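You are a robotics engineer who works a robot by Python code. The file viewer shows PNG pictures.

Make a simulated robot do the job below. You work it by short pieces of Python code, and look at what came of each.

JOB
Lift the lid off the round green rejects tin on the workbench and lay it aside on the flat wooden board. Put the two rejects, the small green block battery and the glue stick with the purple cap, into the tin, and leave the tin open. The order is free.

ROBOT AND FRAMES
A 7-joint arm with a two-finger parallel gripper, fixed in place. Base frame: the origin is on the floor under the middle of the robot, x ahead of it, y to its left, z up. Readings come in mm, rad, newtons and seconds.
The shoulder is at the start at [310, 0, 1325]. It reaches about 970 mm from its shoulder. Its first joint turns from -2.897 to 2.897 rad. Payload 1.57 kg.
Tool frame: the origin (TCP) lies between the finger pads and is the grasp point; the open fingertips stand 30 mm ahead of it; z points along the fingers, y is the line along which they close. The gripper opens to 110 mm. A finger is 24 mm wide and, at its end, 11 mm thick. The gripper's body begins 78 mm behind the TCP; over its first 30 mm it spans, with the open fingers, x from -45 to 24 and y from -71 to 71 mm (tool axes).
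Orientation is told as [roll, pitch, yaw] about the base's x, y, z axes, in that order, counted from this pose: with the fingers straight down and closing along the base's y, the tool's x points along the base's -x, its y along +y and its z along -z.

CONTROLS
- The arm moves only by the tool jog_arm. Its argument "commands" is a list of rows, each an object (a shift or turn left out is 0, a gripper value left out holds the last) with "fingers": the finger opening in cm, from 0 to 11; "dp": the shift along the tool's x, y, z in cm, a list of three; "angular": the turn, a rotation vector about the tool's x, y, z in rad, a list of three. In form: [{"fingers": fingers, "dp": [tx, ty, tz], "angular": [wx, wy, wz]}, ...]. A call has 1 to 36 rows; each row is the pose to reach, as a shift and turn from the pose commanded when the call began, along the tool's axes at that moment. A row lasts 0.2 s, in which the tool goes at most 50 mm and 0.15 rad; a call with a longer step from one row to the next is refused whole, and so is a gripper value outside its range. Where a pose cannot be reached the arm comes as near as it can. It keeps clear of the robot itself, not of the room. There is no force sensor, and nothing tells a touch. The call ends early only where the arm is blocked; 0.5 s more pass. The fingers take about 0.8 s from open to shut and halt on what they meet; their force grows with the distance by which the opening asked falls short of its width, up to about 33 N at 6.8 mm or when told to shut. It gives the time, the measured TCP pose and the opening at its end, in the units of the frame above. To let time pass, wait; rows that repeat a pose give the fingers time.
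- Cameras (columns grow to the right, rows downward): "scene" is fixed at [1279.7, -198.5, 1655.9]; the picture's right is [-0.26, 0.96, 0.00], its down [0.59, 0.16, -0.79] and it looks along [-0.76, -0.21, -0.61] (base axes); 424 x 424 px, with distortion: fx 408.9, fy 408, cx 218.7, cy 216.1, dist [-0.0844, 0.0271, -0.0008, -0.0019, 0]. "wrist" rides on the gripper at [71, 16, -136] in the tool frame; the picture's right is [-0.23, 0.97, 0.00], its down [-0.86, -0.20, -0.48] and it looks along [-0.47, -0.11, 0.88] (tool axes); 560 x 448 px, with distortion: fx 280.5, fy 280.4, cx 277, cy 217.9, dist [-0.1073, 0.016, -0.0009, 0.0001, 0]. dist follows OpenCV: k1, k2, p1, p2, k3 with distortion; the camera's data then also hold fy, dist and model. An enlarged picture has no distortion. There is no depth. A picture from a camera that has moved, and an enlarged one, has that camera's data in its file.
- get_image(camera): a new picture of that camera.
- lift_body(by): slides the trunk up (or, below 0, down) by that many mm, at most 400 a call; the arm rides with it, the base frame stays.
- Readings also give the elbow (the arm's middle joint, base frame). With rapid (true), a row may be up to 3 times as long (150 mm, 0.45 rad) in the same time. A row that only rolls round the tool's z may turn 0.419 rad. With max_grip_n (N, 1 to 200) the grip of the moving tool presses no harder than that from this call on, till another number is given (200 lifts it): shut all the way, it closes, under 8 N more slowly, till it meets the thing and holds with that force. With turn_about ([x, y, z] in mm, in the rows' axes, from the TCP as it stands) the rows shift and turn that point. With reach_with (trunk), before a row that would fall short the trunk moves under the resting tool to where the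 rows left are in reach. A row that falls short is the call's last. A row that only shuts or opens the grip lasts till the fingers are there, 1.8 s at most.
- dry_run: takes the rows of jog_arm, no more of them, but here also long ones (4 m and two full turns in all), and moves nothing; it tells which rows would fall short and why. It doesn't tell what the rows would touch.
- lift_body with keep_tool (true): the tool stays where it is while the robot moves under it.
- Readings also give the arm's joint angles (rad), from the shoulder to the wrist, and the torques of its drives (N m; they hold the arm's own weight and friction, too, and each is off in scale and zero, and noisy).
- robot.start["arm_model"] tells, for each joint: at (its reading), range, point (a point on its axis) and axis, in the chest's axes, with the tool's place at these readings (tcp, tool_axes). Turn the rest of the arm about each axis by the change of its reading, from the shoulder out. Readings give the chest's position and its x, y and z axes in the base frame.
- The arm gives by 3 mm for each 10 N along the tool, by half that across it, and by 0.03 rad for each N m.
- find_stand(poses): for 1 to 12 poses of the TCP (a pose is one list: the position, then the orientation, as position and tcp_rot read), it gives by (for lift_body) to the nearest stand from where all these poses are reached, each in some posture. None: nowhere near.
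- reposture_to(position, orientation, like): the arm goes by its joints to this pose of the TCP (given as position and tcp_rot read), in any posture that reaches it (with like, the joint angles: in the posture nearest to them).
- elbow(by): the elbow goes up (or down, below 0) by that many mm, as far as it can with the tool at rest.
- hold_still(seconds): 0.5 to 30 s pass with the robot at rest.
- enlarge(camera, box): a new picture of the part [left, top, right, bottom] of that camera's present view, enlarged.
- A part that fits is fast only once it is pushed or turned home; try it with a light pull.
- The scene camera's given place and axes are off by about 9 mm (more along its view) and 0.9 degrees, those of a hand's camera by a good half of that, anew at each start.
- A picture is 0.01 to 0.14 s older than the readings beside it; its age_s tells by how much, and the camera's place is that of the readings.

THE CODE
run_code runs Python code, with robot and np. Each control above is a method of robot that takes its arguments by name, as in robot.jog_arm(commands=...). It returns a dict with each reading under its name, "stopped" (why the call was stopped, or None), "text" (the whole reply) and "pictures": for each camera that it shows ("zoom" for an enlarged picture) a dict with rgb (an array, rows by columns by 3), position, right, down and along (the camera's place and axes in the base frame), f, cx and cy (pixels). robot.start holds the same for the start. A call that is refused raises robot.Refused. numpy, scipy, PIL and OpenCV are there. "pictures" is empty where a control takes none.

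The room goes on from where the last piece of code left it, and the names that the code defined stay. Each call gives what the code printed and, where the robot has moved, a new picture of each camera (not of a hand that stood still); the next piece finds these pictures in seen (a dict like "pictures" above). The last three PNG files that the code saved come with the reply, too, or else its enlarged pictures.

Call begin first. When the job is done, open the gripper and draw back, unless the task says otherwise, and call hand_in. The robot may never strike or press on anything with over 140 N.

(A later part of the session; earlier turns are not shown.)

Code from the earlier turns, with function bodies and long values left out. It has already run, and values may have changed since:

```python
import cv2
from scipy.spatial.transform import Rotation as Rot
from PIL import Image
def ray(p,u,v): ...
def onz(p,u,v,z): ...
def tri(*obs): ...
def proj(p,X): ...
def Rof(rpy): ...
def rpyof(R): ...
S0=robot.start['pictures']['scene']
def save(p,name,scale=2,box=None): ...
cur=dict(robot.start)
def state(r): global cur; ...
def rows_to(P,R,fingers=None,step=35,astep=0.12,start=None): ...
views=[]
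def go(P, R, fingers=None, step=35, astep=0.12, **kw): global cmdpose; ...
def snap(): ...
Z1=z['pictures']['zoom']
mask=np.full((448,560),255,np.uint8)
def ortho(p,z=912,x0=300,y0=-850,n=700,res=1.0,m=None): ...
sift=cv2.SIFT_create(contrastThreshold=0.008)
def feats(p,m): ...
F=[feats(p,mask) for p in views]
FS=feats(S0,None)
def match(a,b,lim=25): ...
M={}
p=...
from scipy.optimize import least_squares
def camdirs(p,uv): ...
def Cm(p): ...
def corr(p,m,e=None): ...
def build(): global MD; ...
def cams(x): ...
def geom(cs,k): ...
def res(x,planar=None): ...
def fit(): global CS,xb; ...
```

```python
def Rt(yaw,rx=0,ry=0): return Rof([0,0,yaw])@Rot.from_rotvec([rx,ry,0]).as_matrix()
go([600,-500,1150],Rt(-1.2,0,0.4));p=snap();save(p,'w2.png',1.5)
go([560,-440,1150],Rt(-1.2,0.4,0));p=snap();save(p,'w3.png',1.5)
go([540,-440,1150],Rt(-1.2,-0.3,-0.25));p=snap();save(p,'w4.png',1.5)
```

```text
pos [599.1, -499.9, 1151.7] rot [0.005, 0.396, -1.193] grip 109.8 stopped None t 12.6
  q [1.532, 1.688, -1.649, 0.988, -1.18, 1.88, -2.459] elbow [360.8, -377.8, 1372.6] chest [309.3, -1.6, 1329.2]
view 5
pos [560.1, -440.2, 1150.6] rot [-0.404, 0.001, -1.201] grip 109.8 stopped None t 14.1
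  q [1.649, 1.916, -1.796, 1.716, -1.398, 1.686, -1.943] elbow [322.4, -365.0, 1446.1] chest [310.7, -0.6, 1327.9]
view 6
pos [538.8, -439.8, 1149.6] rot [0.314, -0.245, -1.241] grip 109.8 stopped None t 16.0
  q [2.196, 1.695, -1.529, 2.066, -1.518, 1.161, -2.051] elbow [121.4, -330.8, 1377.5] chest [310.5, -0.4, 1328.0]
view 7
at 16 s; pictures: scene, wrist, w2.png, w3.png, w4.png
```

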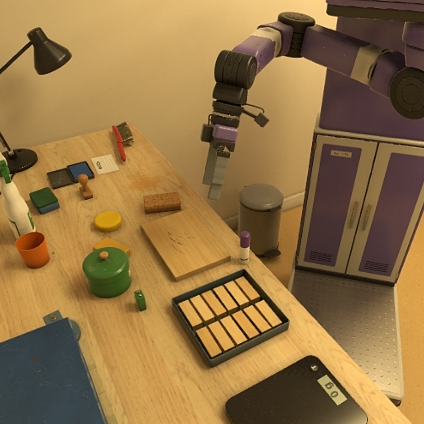

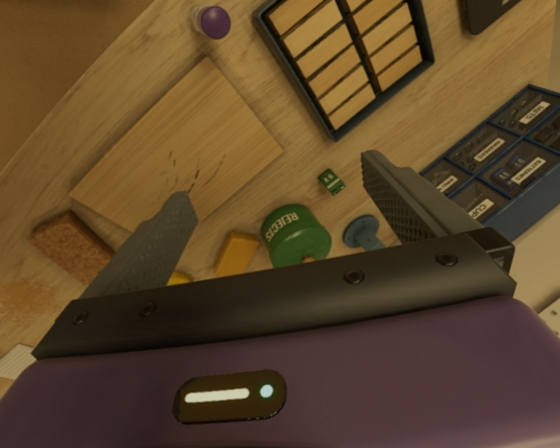

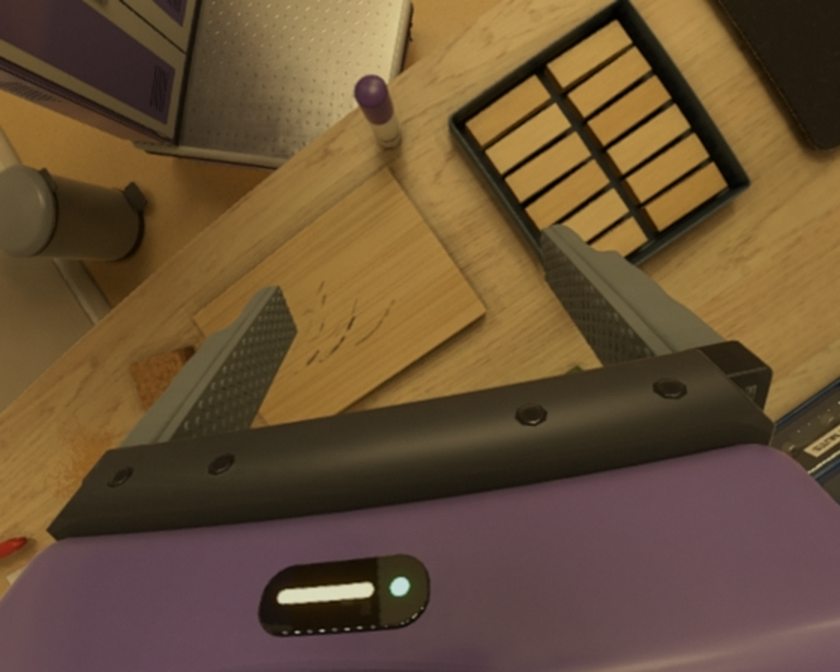

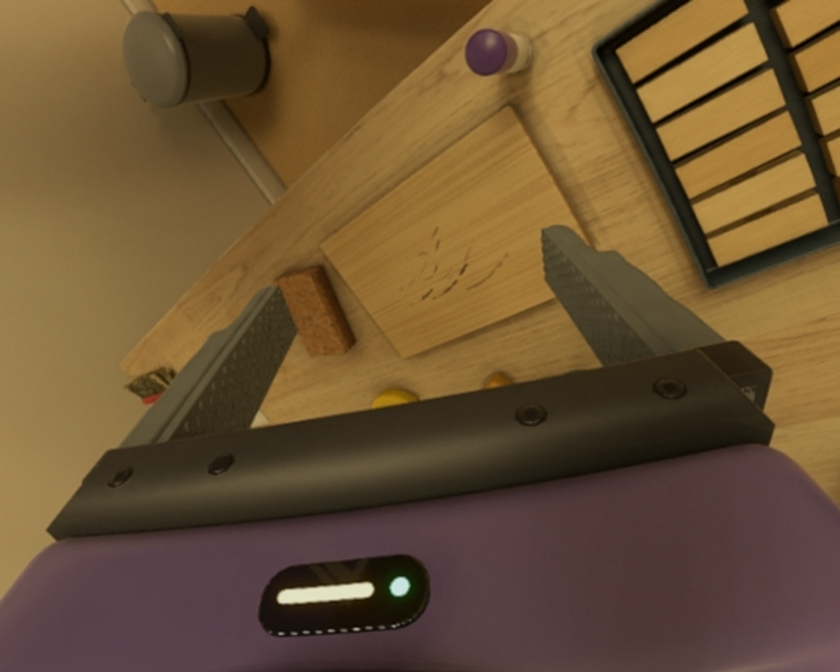

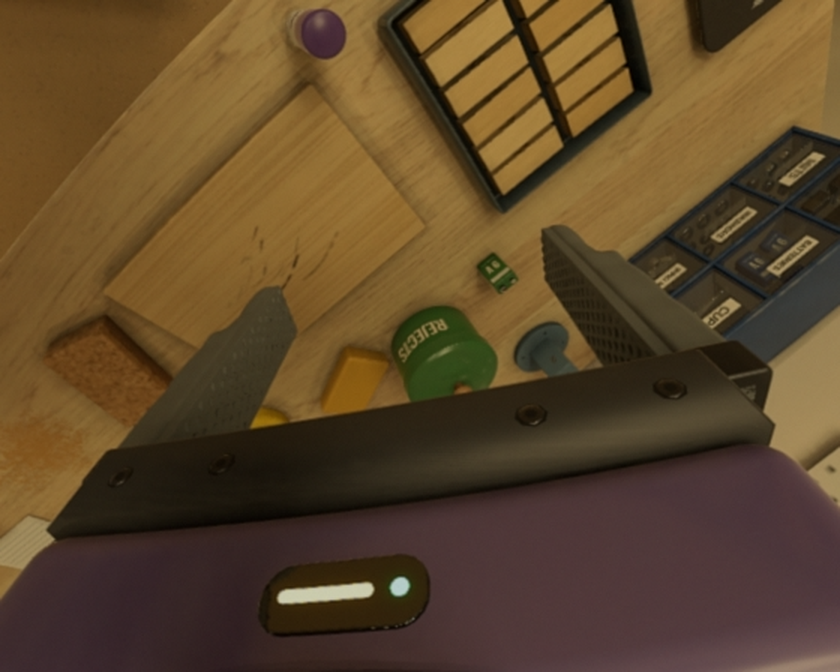

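```python
n0=len(F)
for i in range(n0,len(views)):
    F.append(feats(views[i],mask))
    for j in range(i): M[j,i]=match(F[j],F[i])
    M[i,'s']=match(F[i],FS,35)
fit()
def blob(p,kind,near,rad=22):
    u,v=proj(p,near)[0]
    im=cv2.resize(p['rgb'],None,fx=4,fy=4,interpolation=cv2.INTER_CUBIC).astype(float)
    r,g,b=im[...,0],im[...,1],im[...,2]
    m={'knob':(r>g*1.08),'purple':(b>g*0.95)&(r>g)}[kind]
    yy,xx=np.mgrid[:m.shape[0],:m.shape[1]]
    m&=np.hypot((xx+.5)/4-.5-u,(yy+.5)/4-.5-v)<rad
    n,l,st,c=cv2.connectedComponentsWithStats(m.astype(np.uint8))
    if n<2: return None
    k=1+np.argmax(st[1:,4]);return (c[k]+.5)/4-.5,2*np.sqrt(st[k,4]/np.pi)/4
ob=[]
for i in (1,2,3):
    b=blob(CS[i],'knob',[690,-650,995],16);print(i,b);ob.append((CS[i],*b[0]))
print(tri(*ob),tri(*ob,(CS['s'],104,254.7)))
```

```text
{np.int64(880): np.int64(5), np.int64(882): np.int64(3), np.int64(884): np.int64(5), np.int64(886): np.int64(6), np.int64(888): np.int64(12), np.int64(890): np.int64(20), np.int64(892): np.int64(20), np.int64(894): np.int64(28), np.int64(896): np.int64(46), np.int64(898): np.int64(116), np.int64(900): np.int64(584), np.int64(902): np.int64(1264), np.int64(904): np.int64(278), np.int64(906): np.int64(79), np.int64(908): np.int64(51), np.int64(910): np.int64(46), np.int64(912): np.int64(29), np.int64(914): np.int64(39), np.int64(916): np.int64(60), np.int64(918): np.int64(138), np.int64(920): np.int64(541), np.int64(922): np.int64(705), np.int64(924): np.int64(126), np.int64(926): np.int64(82), np.int64(928): np.int64(160), np.int64(930): np.int64(193), np.int64(932): np.int64(56), np.int64(934): np.int64(16), np.int64(936): np.int64(7), np.int64(938): np.int64(11), np.int64(940): np.int64(0), np.int64(942): np.int64(1), np.int64(944): np.int64(7), np.int64(946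): np.int64(5), np.int64(948): np.int64(0), np.int64(950): np.int64(3), np.int64(952): np.int64(0), np.int64(954): np.int64(4), np.int64(956): np.int64(2)}
mount [ 1.736  3.639  3.99  -4.58  -0.759 -9.224] [0.703 0.803 1.266 0.995 1.348 1.861] 
scene [-14.404   9.029   3.729   2.158  -9.056   3.397] 
z 902.7946346443136 1.4997010188219064
[[-0.256 -0.081  0.019  0.874  0.709  4.913]
 [-0.483  0.12  -1.978  0.36   0.598 -1.55 ]
 [-0.5    0.95   0.61   1.099  0.954  0.058]
 [-0.455 -0.414  0.054 -0.366 -0.529  1.037]
 [-0.074  0.011  0.582 -0.935  0.148 -1.331]
 [ 0.151 -0.161 -0.4    0.169  0.692 -1.65 ]
 [ 0.517 -0.19   0.911 -1.458 -0.564  0.447]
 [ 1.018 -0.063  0.326 -0.758 -0.539 -0.964]]
(0, 1) 0.35; (0, 2) 0.26; (0, 3) 0.51; (0, 4) 0.44; (0, 's') 0.84; (1, 2) 0.37; (1, 3) 0.47; (1, 4) 0.38; (1, 's') 0.35; (2, 3) 0.29; (2, 4) 0.41; (2, 's') 0.39; (3, 4) 0.41; (3, 's') 0.37; (4, 's') 0.45; (0, 5) 0.33; (1, 5) 0.32; (2, 5) 0.45; (3, 5) 0.39; (4, 5) 0.3; (5, 's') 0.41; (0, 6) 0.41; (1, 6) 0.26; (2, 6) 0.32; (3, 6) 0.32; (4, 6) 0.28; (5, 6) 0.3; (6, 's') 0.46; (0, 7) 0.3; (1, 7) 0.3; (2, 7) 0.26; (3, 7) 0.45; (4, 7) 0.5; (5, 7) 0.52; (6, 7) 0.34; (7, 's') 0.67; {890: 20, 892: 24, 894: 22, 896: 41, 898: 96, 900: 423, 902: 1467, 904: 265, 906: 75, 908: 56, 910: 44, 912: 32, 914: 34, 916: 55, 918: 109, 920: 353, 922: 884, 924: 163, 926: 73, 928: 85, 930: 234, 932: 100, 934: 25, 936: 8}
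1 (array([254.116, 206.683]), np.float64(15.99007242251047))
2 (array([312.348, 177.316]), np.float64(16.487469266111074))
3 (array([357.349,  85.917]), np.float64(17.228580001450638))
(array([ 689.882, -658.286, 1004.194]), [0.9, 0.5, 0.6]) (array([ 690.511, -660.721,  997.953]), [1.0, 0.1, 1.3, 0.4])
at 16 s; pictures: none, as the robot has not moved
```

```python
def zoomS(box):
    z=robot.enlarge(camera='scene',box=box)['pictures']['zoom'];return corr(z,xb[6:12])
def zoomW(box):
    z=robot.enlarge(camera='wrist',box=box)['pictures']['zoom'];return corr(z,xb[:6])
def circ(c,r,z,n=60):
    t=np.linspace(0,2*np.pi,n);return np.c_[c[0]+r*np.cos(t),c[1]+r*np.sin(t),np.full(n,z)]
def over(p,curves,name=None,scale=2,box=None):
    im=cv2.resize(p['rgb'],None,fx=scale,fy=scale,interpolation=cv2.INTER_CUBIC)
    cols=[(255,0,0),(0,255,255),(255,255,255),(255,0,255),(255,255,0),(0,0,255)]
    for i,c in enumerate(curves):
        uv=(proj(p,c)+.5)*scale-.5
        cv2.polylines(im,[np.round(uv*16).astype(np.int32)],False,cols[i%6],1,cv2.LINE_AA,4)
    if box: im=im[int(box[1]*scale):int(box[3]*scale),int(box[0]*scale):int(box[2]*scale)]
    if name: Image.fromarray(im).save(name)
    return im
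ZT=zoomS([75,230,165,320]);ZG=zoomS([200,210,280,290])
c=(690.5,-660.5)
tin=[circ(c,50,902),circ(c,53,962),circ(c,53,975),circ(c,10,998)]
over(ZT,tin,'a.png',2.5)
a=[over(CS[i],tin,None,5,box=np.r_[proj(CS[i],[*c,960])[0]-55,proj(CS[i],[*c,960])[0]+55].astype(int)) for i in (1,2,3,7)]
Image.fromarray(np.vstack([np.hstack(a[:2]),np.hstack(a[2:])])).save('b.png')
```

```text
Traceback (most recent call last):
  File "code12", line 21, in <module>
    a=[over(CS[i],tin,None,5,box=np.r_[proj(CS[i],[*c,960])[0]-55,proj(CS[i],[*c,960])[0]+55].astype(int)) for i in (1,2,3,7)]
       ~~~~^^^^^^^^^^^^^^^^^^^^^^^^^^^^^^^^^^^^^^^^^^^^^^^^^^^^^^^^^^^^^^^^^^^^^^^^^^^^^^^^^^^^^^^^^^^^^^^
  File "code12", line 14, in over
    if box: im=im[int(box[1]*scale):int(box[3]*scale),int(box[0]*scale):int(box[2]*scale)]
       ^^^
ValueError: The truth value of an array with more than one element is ambiguous. Use a.any() or a.all()
at 16 s; pictures: a.png
```

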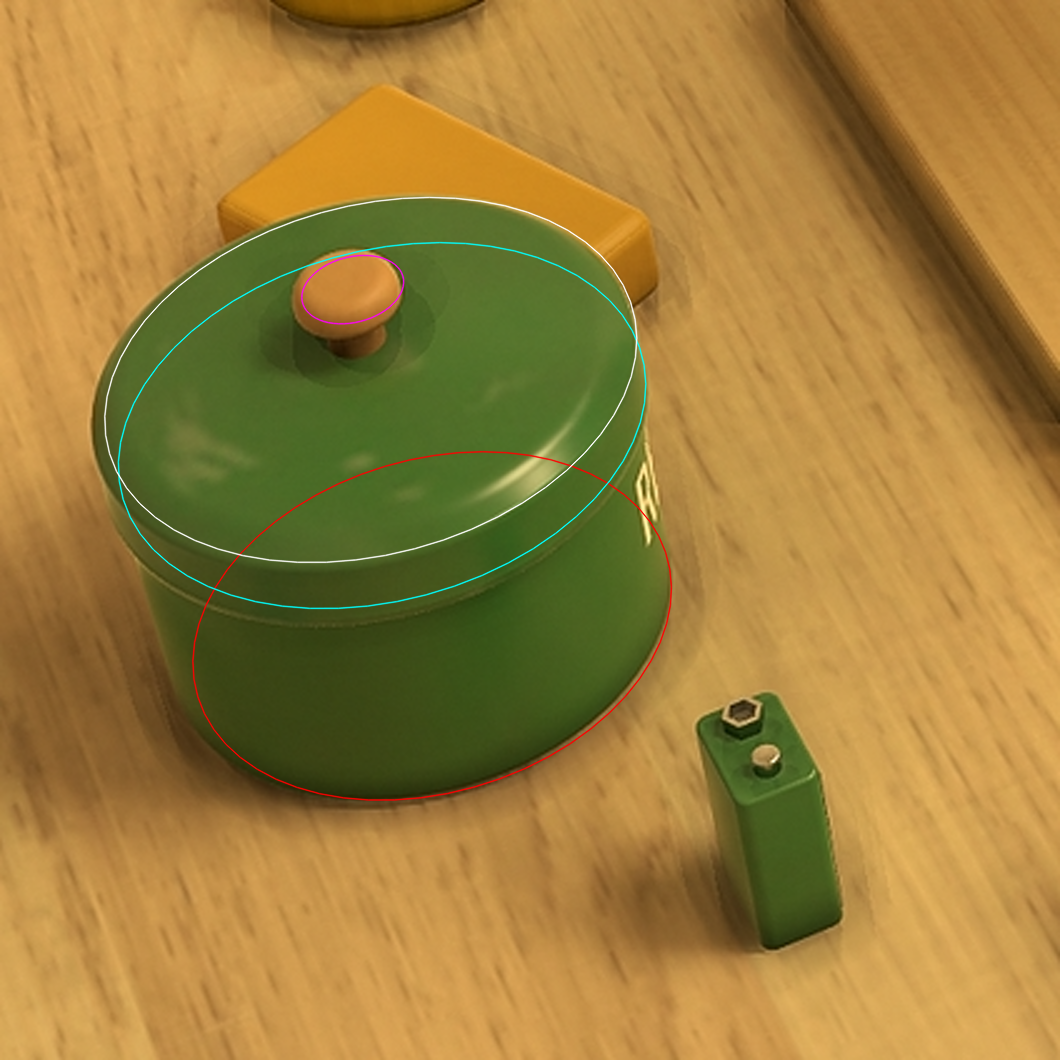

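```python
def over(p,curves,name=None,scale=2,box=None):
    im=cv2.resize(p['rgb'],None,fx=scale,fy=scale,interpolation=cv2.INTER_CUBIC)
    cols=[(255,0,0),(0,255,255),(255,255,255),(255,0,255),(255,255,0),(0,0,255)]
    for i,c in enumerate(curves):
        uv=(proj(p,c)+.5)*scale-.5
        cv2.polylines(im,[np.round(uv*16).astype(np.int32)],False,cols[i%6],1,cv2.LINE_AA,4)
    if box is not None: im=np.array(Image.fromarray(im).crop([int(b*scale) for b in box]))
    if name: Image.fromarray(im).save(name)
    return im
def multi(ps,curves,X,half,scale,name,cols=3):
    a=[]
    for p in ps:
        u=proj(p,X)[0].astype(int);a.append(over(p,curves,None,scale,box=np.r_[u-half,u+half]))
    while len(a)%cols: a.append(a[0]*0)
    Image.fromarray(np.vstack([np.hstack(a[i:i+cols]) for i in range(0,len(a),cols)])).save(name)
ob=[]
for i in (0,3,5,6,7):
    b=blob(CS[i],'purple',[530,-358,990],30);print(i,b);ob.append((CS[i],*b[0]))
print(tri(*ob),tri(*ob,(ZG,237,155)))
g=tri(*ob,(ZG,237,155))[0]
glue=[circ(g,12.5,902),circ(g,12.5,965),circ(g,12.5,1000)]
over(ZG,glue,'a.png',2)
multi([CS[i] for i in (0,3,4,5,6,7)],glue,[g[0],g[1],960],45,5,'b.png')
# battery terminals
print('hex',tri((ZT,297,285),(corr(Z1,xb[:6],xb[19:25]),445,105)))
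print('stud',tri((ZT,306.5,302.5),(corr(Z1,xb[:6],xb[19:25]),478,98.5)))
Z1c=corr(Z1,xb[:6],xb[19:25])
for u in [(421,88),(487,73),(496,111),(431,126)]: print(onz(Z1c,*u,947))
```

```text
0 (array([212.511,  84.863]), np.float64(19.89518392650703))
3 (array([ 72.324, 115.347]), np.float64(21.15522866750463))
5 (array([246.748,  61.851]), np.float64(19.345615748292737))
6 (array([323.803,  34.79 ]), np.float64(26.80345897672193))
7 (array([214.965,  22.613]), np.float64(28.6697698560364))
(array([ 529.262, -363.003,  988.885]), [0.4, 2.2, 2.0, 0.8, 0.9]) (array([ 528.86 , -361.997,  982.981]), [2.3, 0.6, 3.6, 2.2, 2.5, 4.3])
hex (array([ 735.712, -562.106,  949.977]), [0.7, 0.7])
stud (array([ 744.828, -553.29 ,  949.953]), [1.0, 1.0])
[ 725.2   -562.708  947.   ]
[ 743.213 -545.109  947.   ]
[ 754.875 -555.046  947.   ]
[ 736.951 -572.843  947.   ]
at 16 s; pictures: a.png, b.png
```

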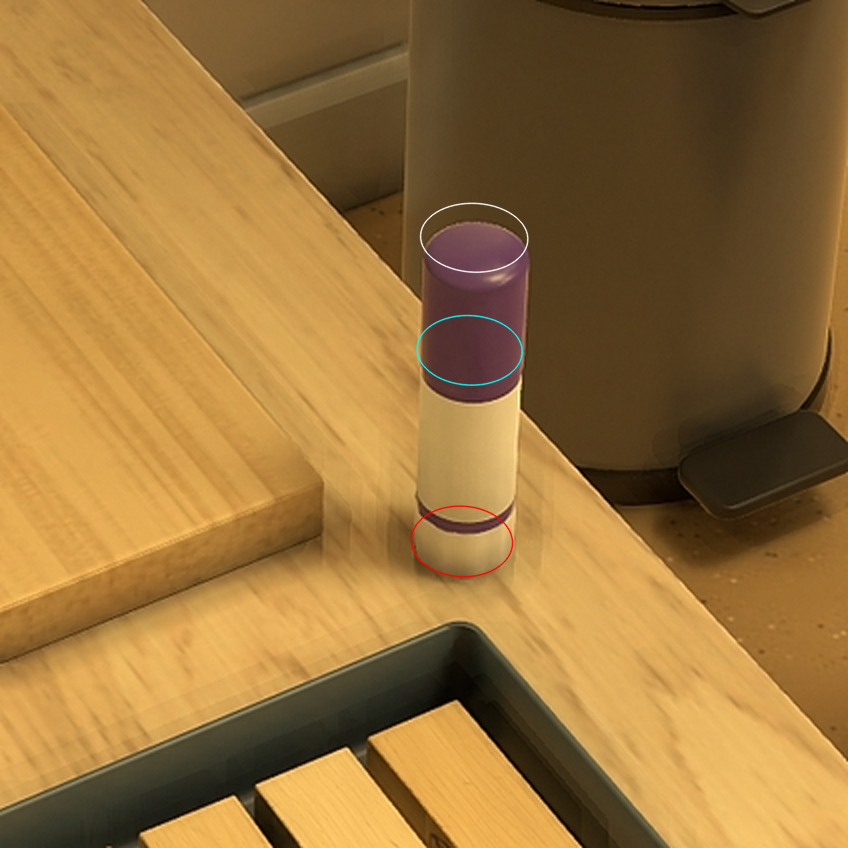

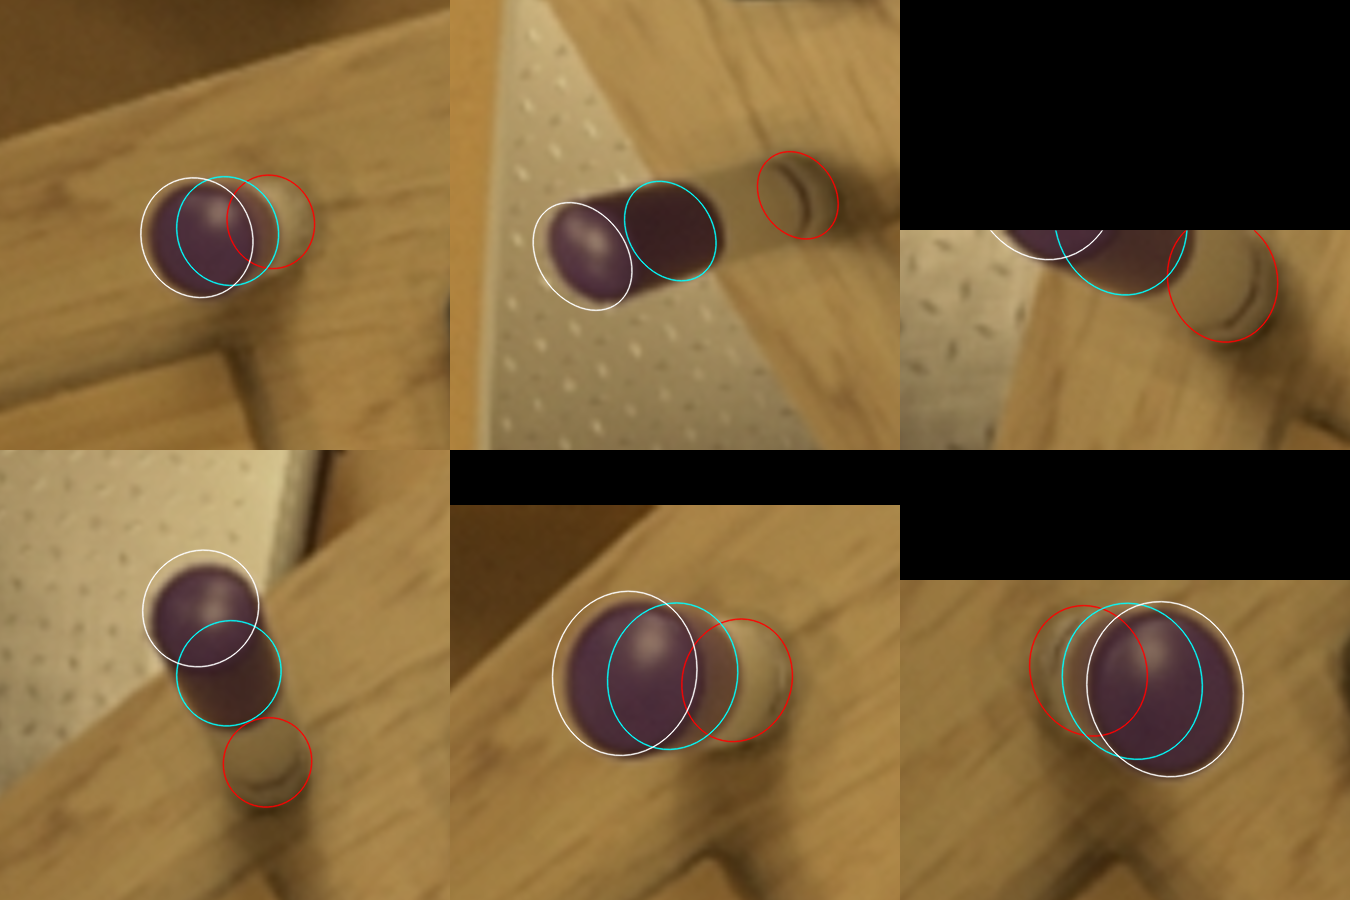

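```python
go([580,-500,1220],Rt(-2.6))
go([600,-540,1220],Rt(-4.19,0,0.15))
r=robot.lift_body(by=-80);state(r)
for P,l in [([690.5,-660.5,1015],0.2),([690.5,-660.5,1015],0.3),([690.5,-660.5,1100],0.3),([700,-677,945],0.3),([700,-677,945],0.35),([700,-677,1080],0.35)]:
    print(P,l,robot.dry_run(commands=rows_to(P,Rt(-4.19,0,l)))['text'])
```

```text
pos [582.8, -499.0, 1219.3] rot [-0.007, -0.002, -2.603] grip 109.8 stopped None t 19.0
  q [1.778, 1.936, -1.646, 1.471, -1.199, 1.543, -0.866] elbow [272.7, -360.5, 1462.7] chest [310.7, -0.7, 1327.9]
pos [597.6, -541.3, 1220.2] rot [0.002, 0.156, 2.095] grip 109.8 stopped None t 22.3
  q [1.78, 1.939, -1.667, 1.457, -1.297, 1.403, 0.707] elbow [274.2, -357.7, 1466.1] chest [309.9, -1.7, 1328.8]
pos [598.5, -542.3, 1142.5] rot [0.002, 0.155, 2.095] grip 109.8 stopped None t 23.8
  q [1.78, 1.93, -1.66, 1.456, -1.306, 1.41, 0.707] elbow [272.4, -357.5, 1384.8] chest [310.7, -1.7, 1251.9]
[690.5, -660.5, 1015] 0.2 every row is in reach
[690.5, -660.5, 1015] 0.3 every row is in reach
[690.5, -660.5, 1100] 0.3 every row is in reach
[700, -677, 945] 0.3 every row is in reach
[700, -677, 945] 0.35 every row is in reach
[700, -677, 1080] 0.35 every row is in reach
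at 24 s; pictures: scene, wrist
```

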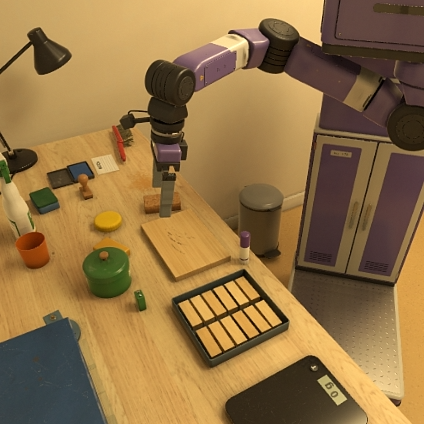

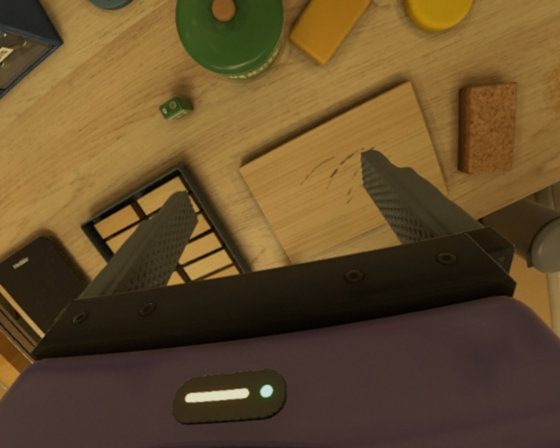

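```python
RL=Rt(-4.19,0,0.24)
knob=np.array([690.5,-660.7,998.])
Pg=knob-RL[:,2]*21
print(Pg)
go(Pg+[0,0,110],RL,fingers=5)
p=snap()
go(Pg+[0,0,45],RL,fingers=5,step=20)
p=snap()
def tips(w=None):
    P=np.array(cur['position']);R=Rof(cur['tcp_rot']);w=cur['grip_width']/2 if w is None else w
    return [P+np.array([[-12,s*w,-30],[-12,s*w,30],[12,s*w,30],[12,s*w,-30]])@R.T for s in(-1,1)]
tin=[circ(knob,52,902),circ(knob,54.5,958),circ(knob,11,998),circ(knob,5.5,984)]
zs=zoomS([65,195,155,285]);over(zs,tin+tips(),'a.png',2.3)
zw=zoomW([200,110,360,270]);over(zw,tin+tips(),'b.png',2)
```

```text
[ 688.009 -656.374 1018.398]
pos [689.2, -655.1, 1124.5] rot [0.003, 0.236, 2.099] grip 49.9 stopped None t 25.7
  q [1.351, 1.787, -1.738, 0.648, -1.384, 1.421, 0.333] elbow [429.5, -357.9, 1330.1] chest [311.0, -1.8, 1251.8]
view 8
pos [687.8, -656.9, 1063.3] rot [-0.005, 0.244, 2.087] grip 49.9 stopped None t 26.9
  q [1.393, 1.716, -1.765, 0.744, -1.419, 1.319, 0.4] elbow [413.2, -366.9, 1300.3] chest [310.9, -1.9, 1251.8]
view 9
at 27 s; pictures: scene, wrist, a.png, b.png
```

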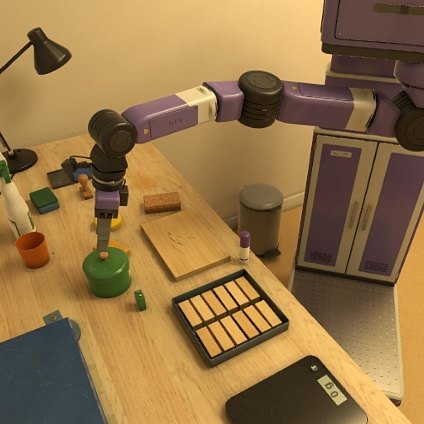

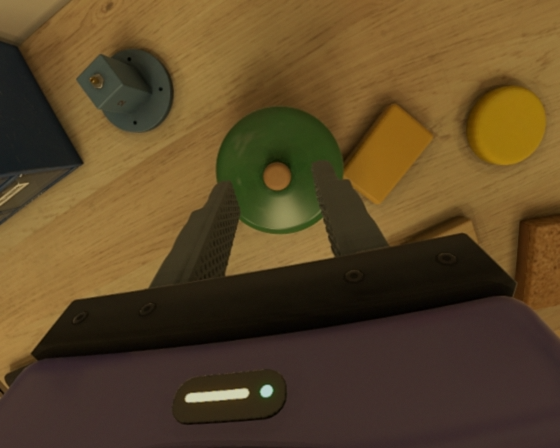

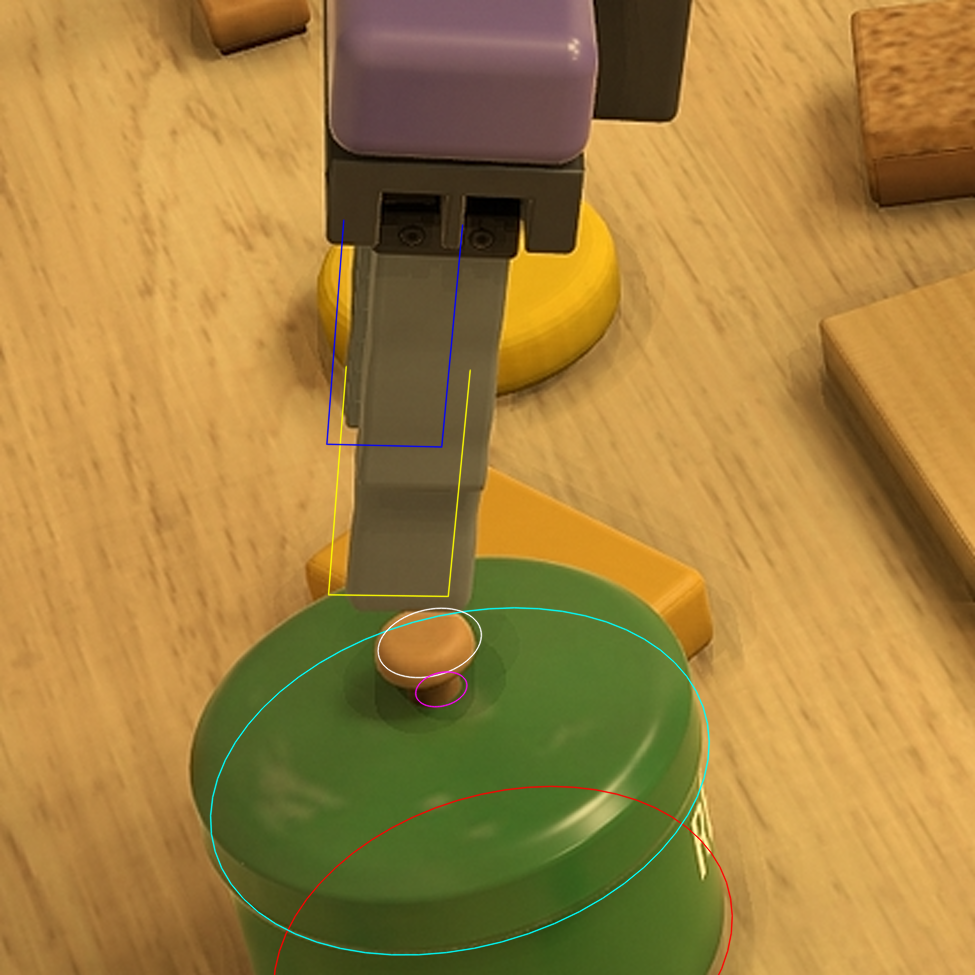

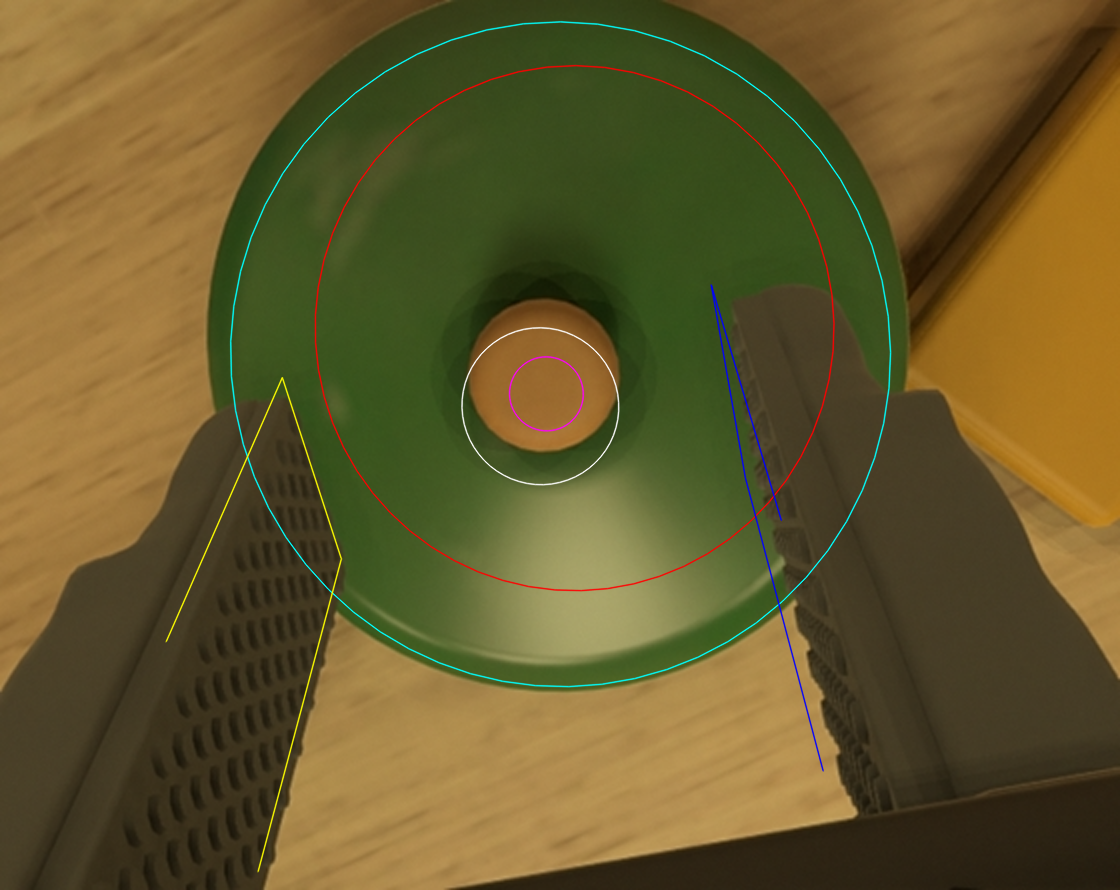

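```python
k2=onz(zw,545/2,375/2,998);print(k2)
Pg=k2-RL[:,2]*21
go(Pg+[0,0,15],RL,fingers=4.2,step=15)
go(Pg,RL,fingers=4.2,step=8)
tin=[circ(k2,52,902),circ(k2,54.5,958),circ(k2,11,998),circ(k2,5.5,984)]
zs=zoomS([65,215,155,305]);over(zs,tips(),'a.png',2.3)
zw=zoomW([200,110,360,270]);over(zw,tin+tips(),'b.png',2)
```

```text
[ 691.03  -665.125  998.   ]
pos [688.3, -659.3, 1035.2] rot [0.004, 0.239, 2.1] grip 41.8 stopped None t 28.1
  q [1.374, 1.674, -1.78, 0.707, -1.435, 1.292, 0.374] elbow [422.6, -369.3, 1281.5] chest [310.9, -1.8, 1251.8]
pos [689.5, -662.0, 1019.9] rot [-0.006, 0.239, 2.086] grip 41.8 stopped None t 29.1
  q [1.377, 1.651, -1.785, 0.707, -1.44, 1.269, 0.382] elbow [418.6, -366.2, 1275.1] chest [310.9, -1.9, 1251.8]
at 29 s; pictures: scene, wrist, a.png, b.png
```

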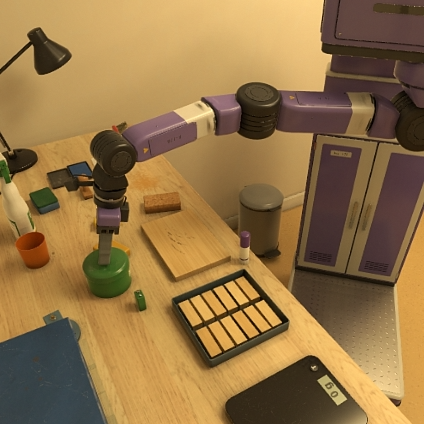

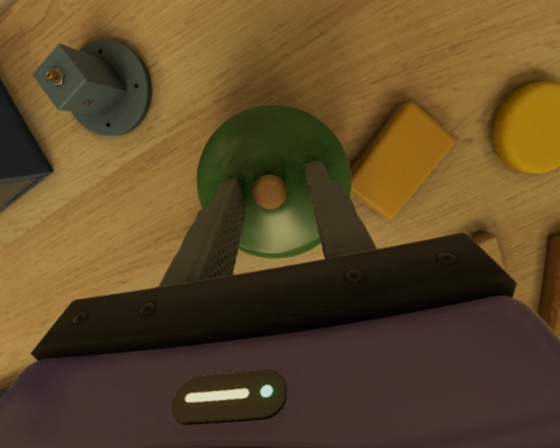

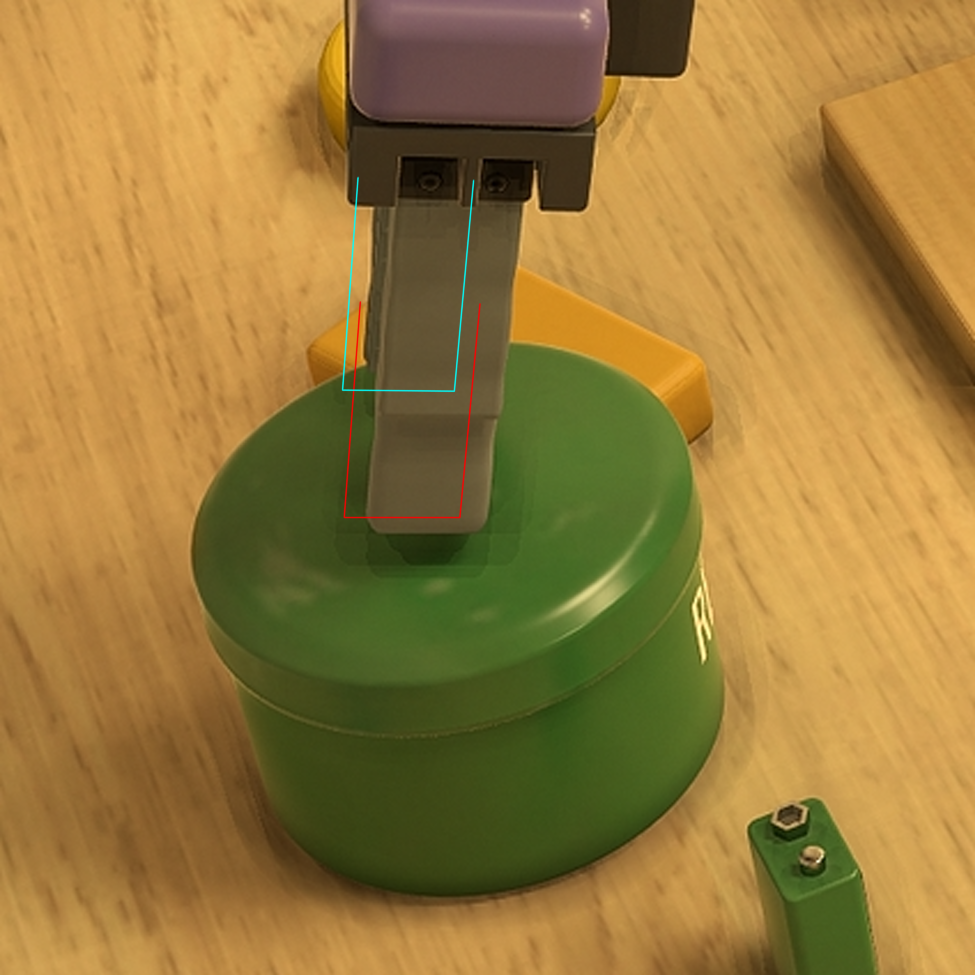

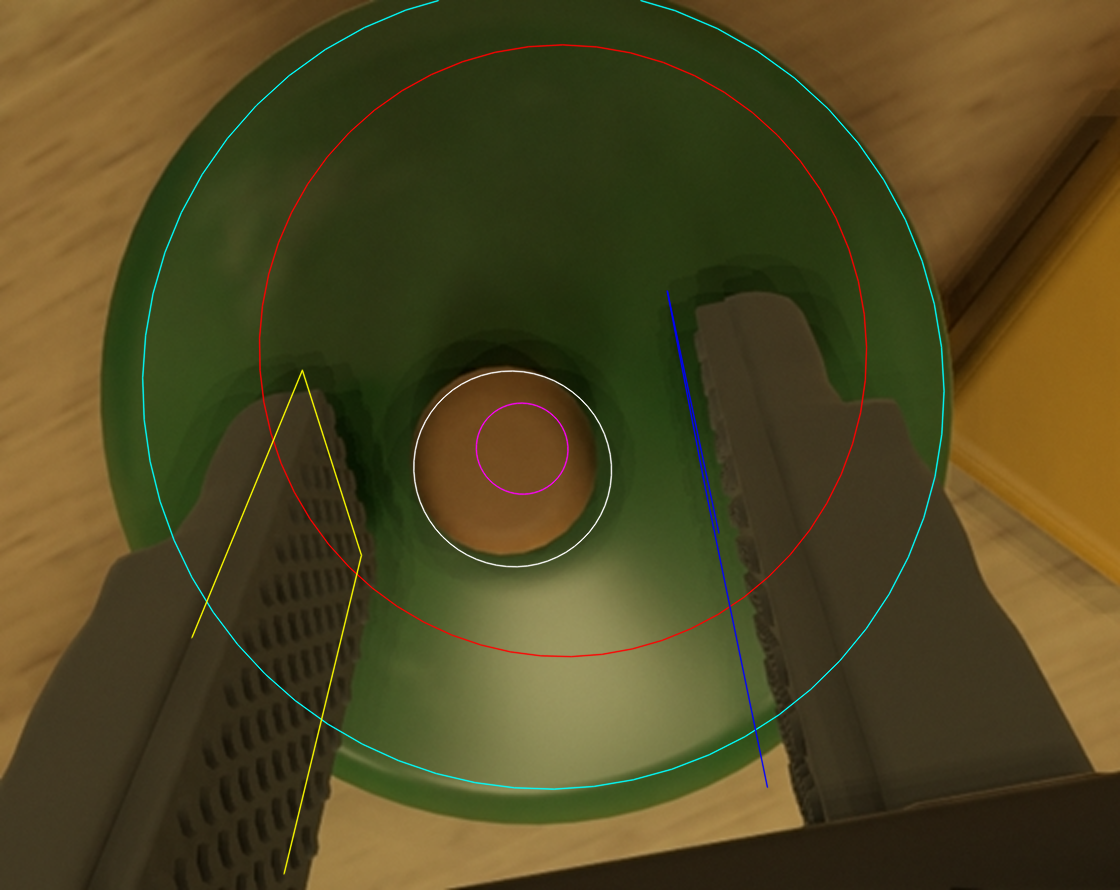

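```python
r=robot.jog_arm(commands=[{'dp':[0,-0.25,0.1]}]*2);state(r)
r=robot.jog_arm(commands=[{'fingers':0}],max_grip_n=25);state(r)
r=robot.hold_still(seconds=0.5);state(r)
Pgl=np.array(cur['position']);Rgl=Rof(cur['tcp_rot'])
zw=zoomW([200,110,360,270]);save(zw,'b.png',1.5)
def rel(dw,step=10,fingers=None):
    R=Rof(cur['tcp_rot']);d=R.T@np.array(dw,float);n=max(1,int(np.ceil(np.linalg.norm(d)/step)))
    rows=[{'dp':list(map(float,d*i/n/10))} for i in range(1,n+1)]
    if fingers is not None:
        for x in rows:x['fingers']=fingers
    r=robot.jog_arm(commands=rows);state(r);return r
rel([0,0,25],4)
zs=zoomS([65,215,155,305]);save(zs,'a.png',2)
```

```text
pos [690.8, -660.6, 1018.2] rot [-0.005, 0.242, 2.084] grip 41.8 stopped None t 29.8
  q [1.372, 1.649, -1.785, 0.702, -1.442, 1.267, 0.386] elbow [420.5, -367.5, 1273.0] chest [310.9, -1.8, 1251.8]
pos [691.0, -660.4, 1018.2] rot [-0.005, 0.245, 2.086] grip 19.7 stopped None t 31.2
  q [1.375, 1.651, -1.787, 0.712, -1.445, 1.262, 0.391] elbow [421.4, -367.2, 1275.7] chest [310.9, -1.9, 1251.8]
pos [691.1, -660.4, 1018.2] rot [-0.005, 0.244, 2.086] grip 19.5 stopped None t 31.7
  q [1.374, 1.651, -1.787, 0.71, -1.443, 1.264, 0.391] elbow [421.4, -367.2, 1275.7] chest [310.9, -1.9, 1251.8]
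pos [691.0, -660.0, 1042.6] rot [-0.005, 0.244, 2.086] grip 19.5 stopped None t 33.4
  q [1.368, 1.682, -1.775, 0.698, -1.429, 1.297, 0.38] elbow [423.8, -364.3, 1286.8] chest [310.9, -1.8, 1251.8]
at 33 s; pictures: scene, wrist, b.png, a.png
```

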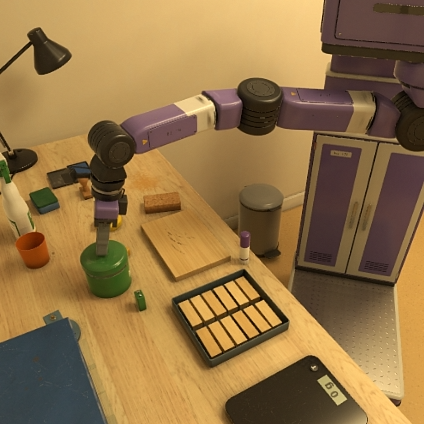

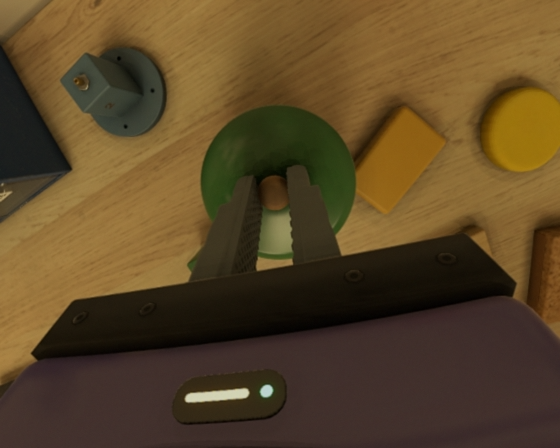

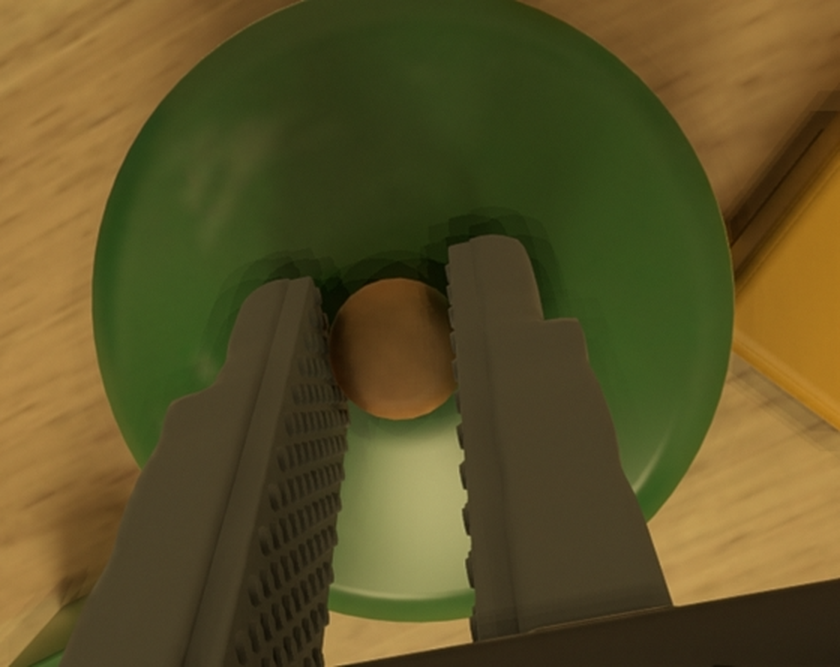

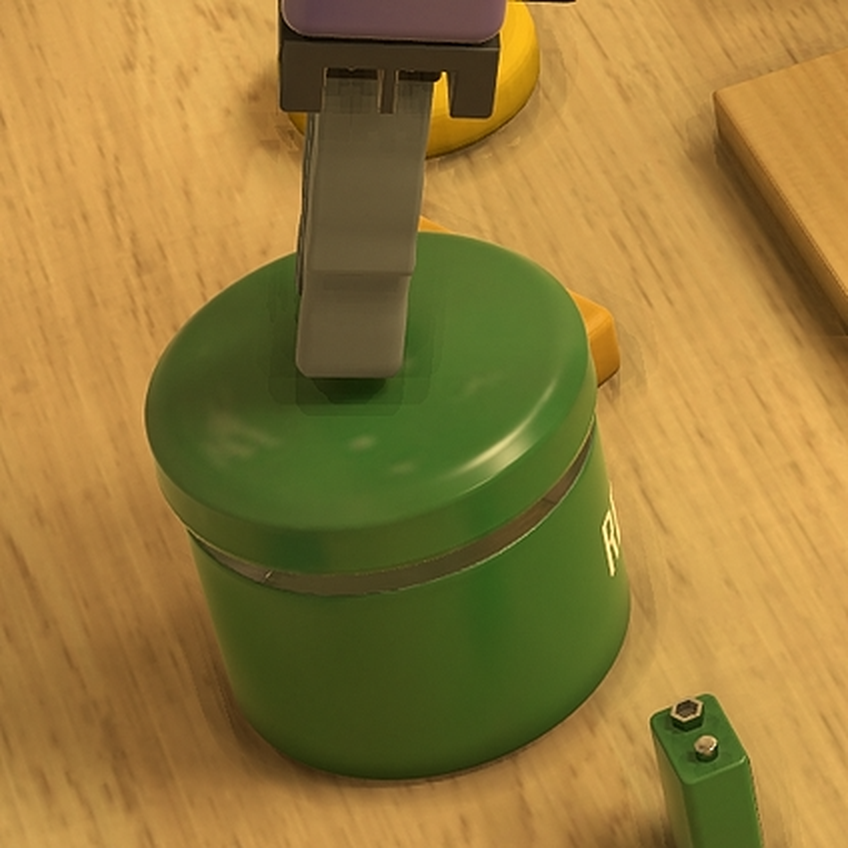

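```python
rel([0,0,45],12)
print('board',[onz(CS[i],*u,922) for i,u in [(0,(247,205)),(0,(77,149)),(0,(121.5,232)),(0,(217,108))]])
bc=np.mean([onz(CS[i],*u,922) for i,u in [(0,(247,205)),(0,(77,149)),(0,(121.5,232)),(0,(217,108))]],0);print(bc)
off=Pgl-k2
go([bc[0]+off[0],bc[1]+off[1],1085],RL,step=20)
go([bc[0]+off[0],bc[1]+off[1],1005],RL,step=15)
P=np.array(cur['position']);lc=P-off
zs=zoomS([140,185,230,275]);over(zs,[circ(lc,54.5,lc[2]-40),circ(lc,54.5,922)]+tips(),'a.png',2.3)
ZT2=zoomS([75,230,165,320]);over(ZT2,[circ(knob,52,902),circ(knob,52,974)],'b.png',2.3)
```

```text
pos [691.3, -661.3, 1087.8] rot [-0.005, 0.244, 2.086] grip 19.5 stopped None t 34.8
  q [1.353, 1.737, -1.754, 0.656, -1.407, 1.361, 0.353] elbow [425.1, -359.0, 1309.7] chest [310.9, -1.9, 1251.8]
board [array([ 646.619, -508.26 ,  922.   ]), array([ 370.24, -562.6 ,  922.  ]), array([ 479.531, -672.935,  922.   ]), array([ 537.316, -397.472,  922.   ])]
[ 508.426 -535.317  922.   ]
pos [508.6, -528.4, 1087.6] rot [0.003, 0.237, 2.096] grip 19.5 stopped None t 38.0
  q [2.059, 1.908, -1.691, 1.784, -1.431, 1.216, 0.768] elbow [174.5, -337.2, 1374.3] chest [310.6, -1.6, 1251.9]
pos [508.2, -531.2, 1003.6] rot [0.001, 0.237, 2.094] grip 19.5 stopped None t 39.7
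  q [2.028, 1.799, -1.817, 1.794, -1.578, 1.119, 0.826] elbow [179.3, -351.0, 1331.9] chest [310.6, -1.6, 1251.9]
at 40 s; pictures: scene, wrist, a.png, b.png
```

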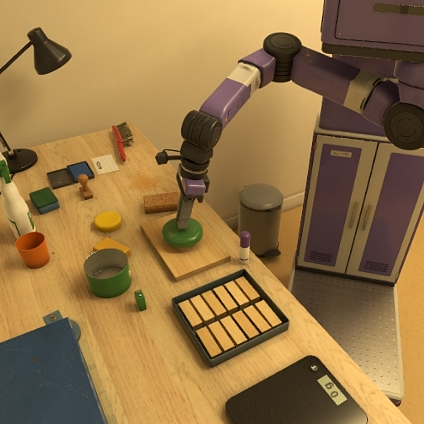

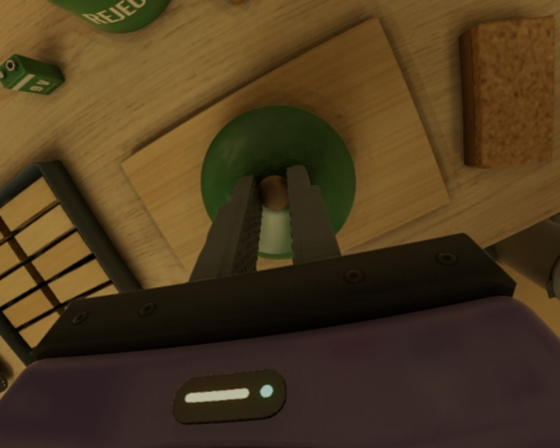

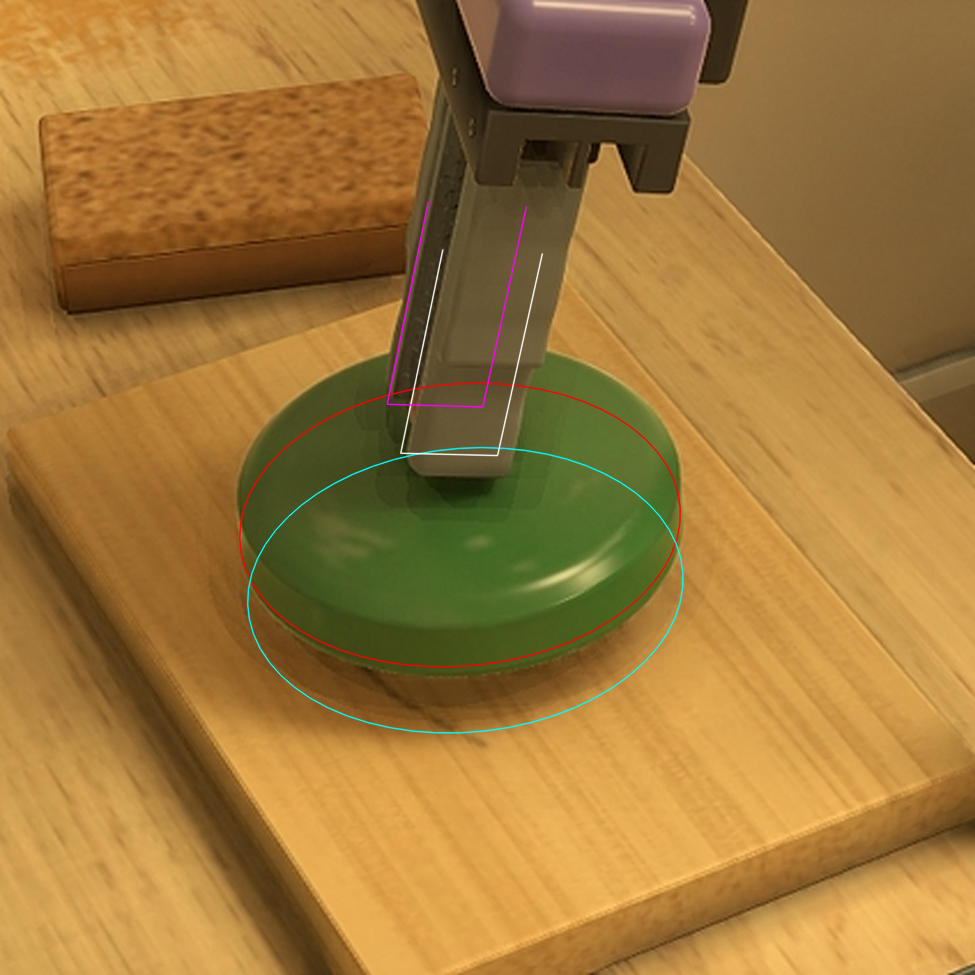

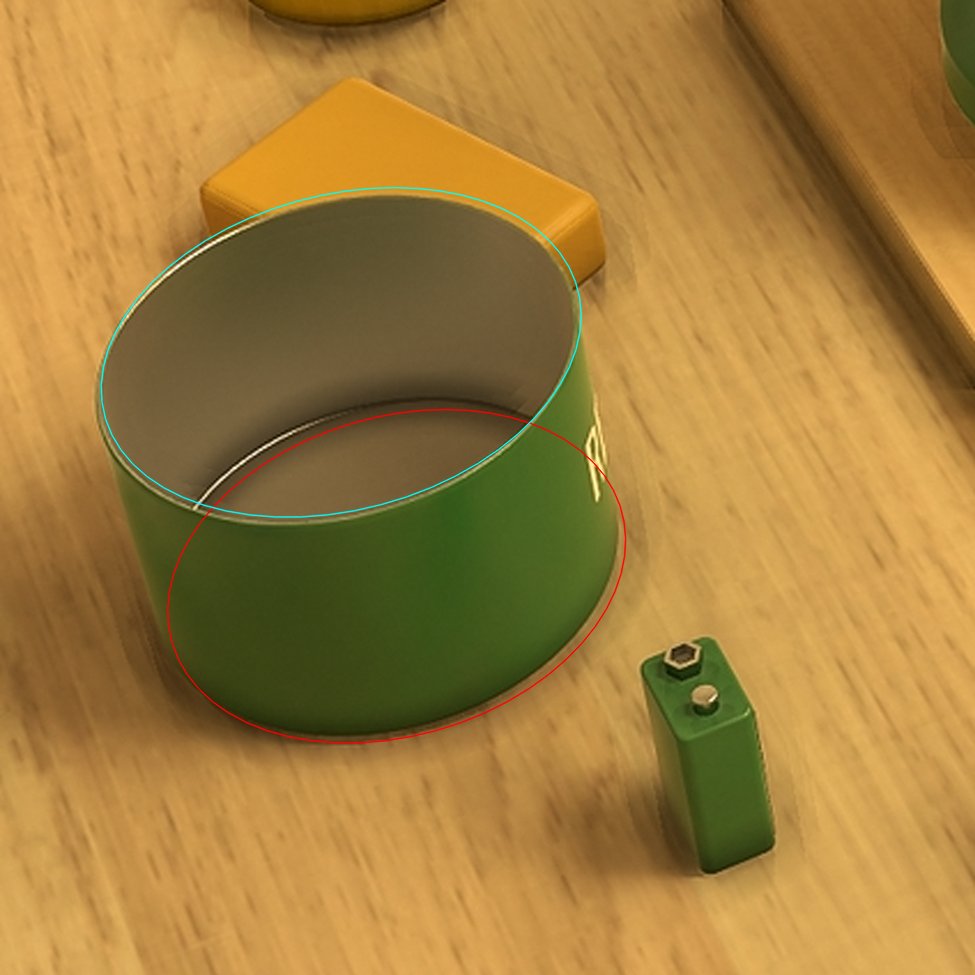

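```python
ims=[]
for d in (14,3,2.5):
    r=rel([0,0,-d],5);print(r['joint torques'])
    zs=zoomS([155,210,210,265]);ims.append(zs['rgb'])
Image.fromarray(np.hstack(ims)).resize((1590,530),Image.LANCZOS).save('a.png')
```

```text
pos [507.5, -533.4, 989.8] rot [0.001, 0.237, 2.094] grip 19.5 stopped None t 40.5
  q [2.026, 1.778, -1.838, 1.791, -1.602, 1.103, 0.829] elbow [179.7, -352.9, 1322.6] chest [310.6, -1.7, 1251.9]
[-0.72, 18.39, 9.61, -1.15, -0.4, -0.38, 0.08]
pos [507.6, -529.9, 987.5] rot [0.001, 0.237, 2.094] grip 19.5 stopped None t 41.0
  q [2.025, 1.777, -1.841, 1.792, -1.607, 1.101, 0.836] elbow [178.4, -353.8, 1320.4] chest [310.6, -1.7, 1251.9]
[-0.83, 18.17, 9.45, -0.82, -0.38, -0.39, 0.13]
pos [508.4, -531.2, 984.3] rot [0.001, 0.237, 2.094] grip 19.5 stopped None t 41.6
  q [2.023, 1.773, -1.845, 1.791, -1.611, 1.098, 0.836] elbow [177.8, -355.6, 1320.2] chest [310.6, -1.7, 1251.9]
[-1.64, 18.02, 9.32, -1.32, -0.41, -0.4, 0.07]
at 42 s; pictures: scene, wrist, a.png
```

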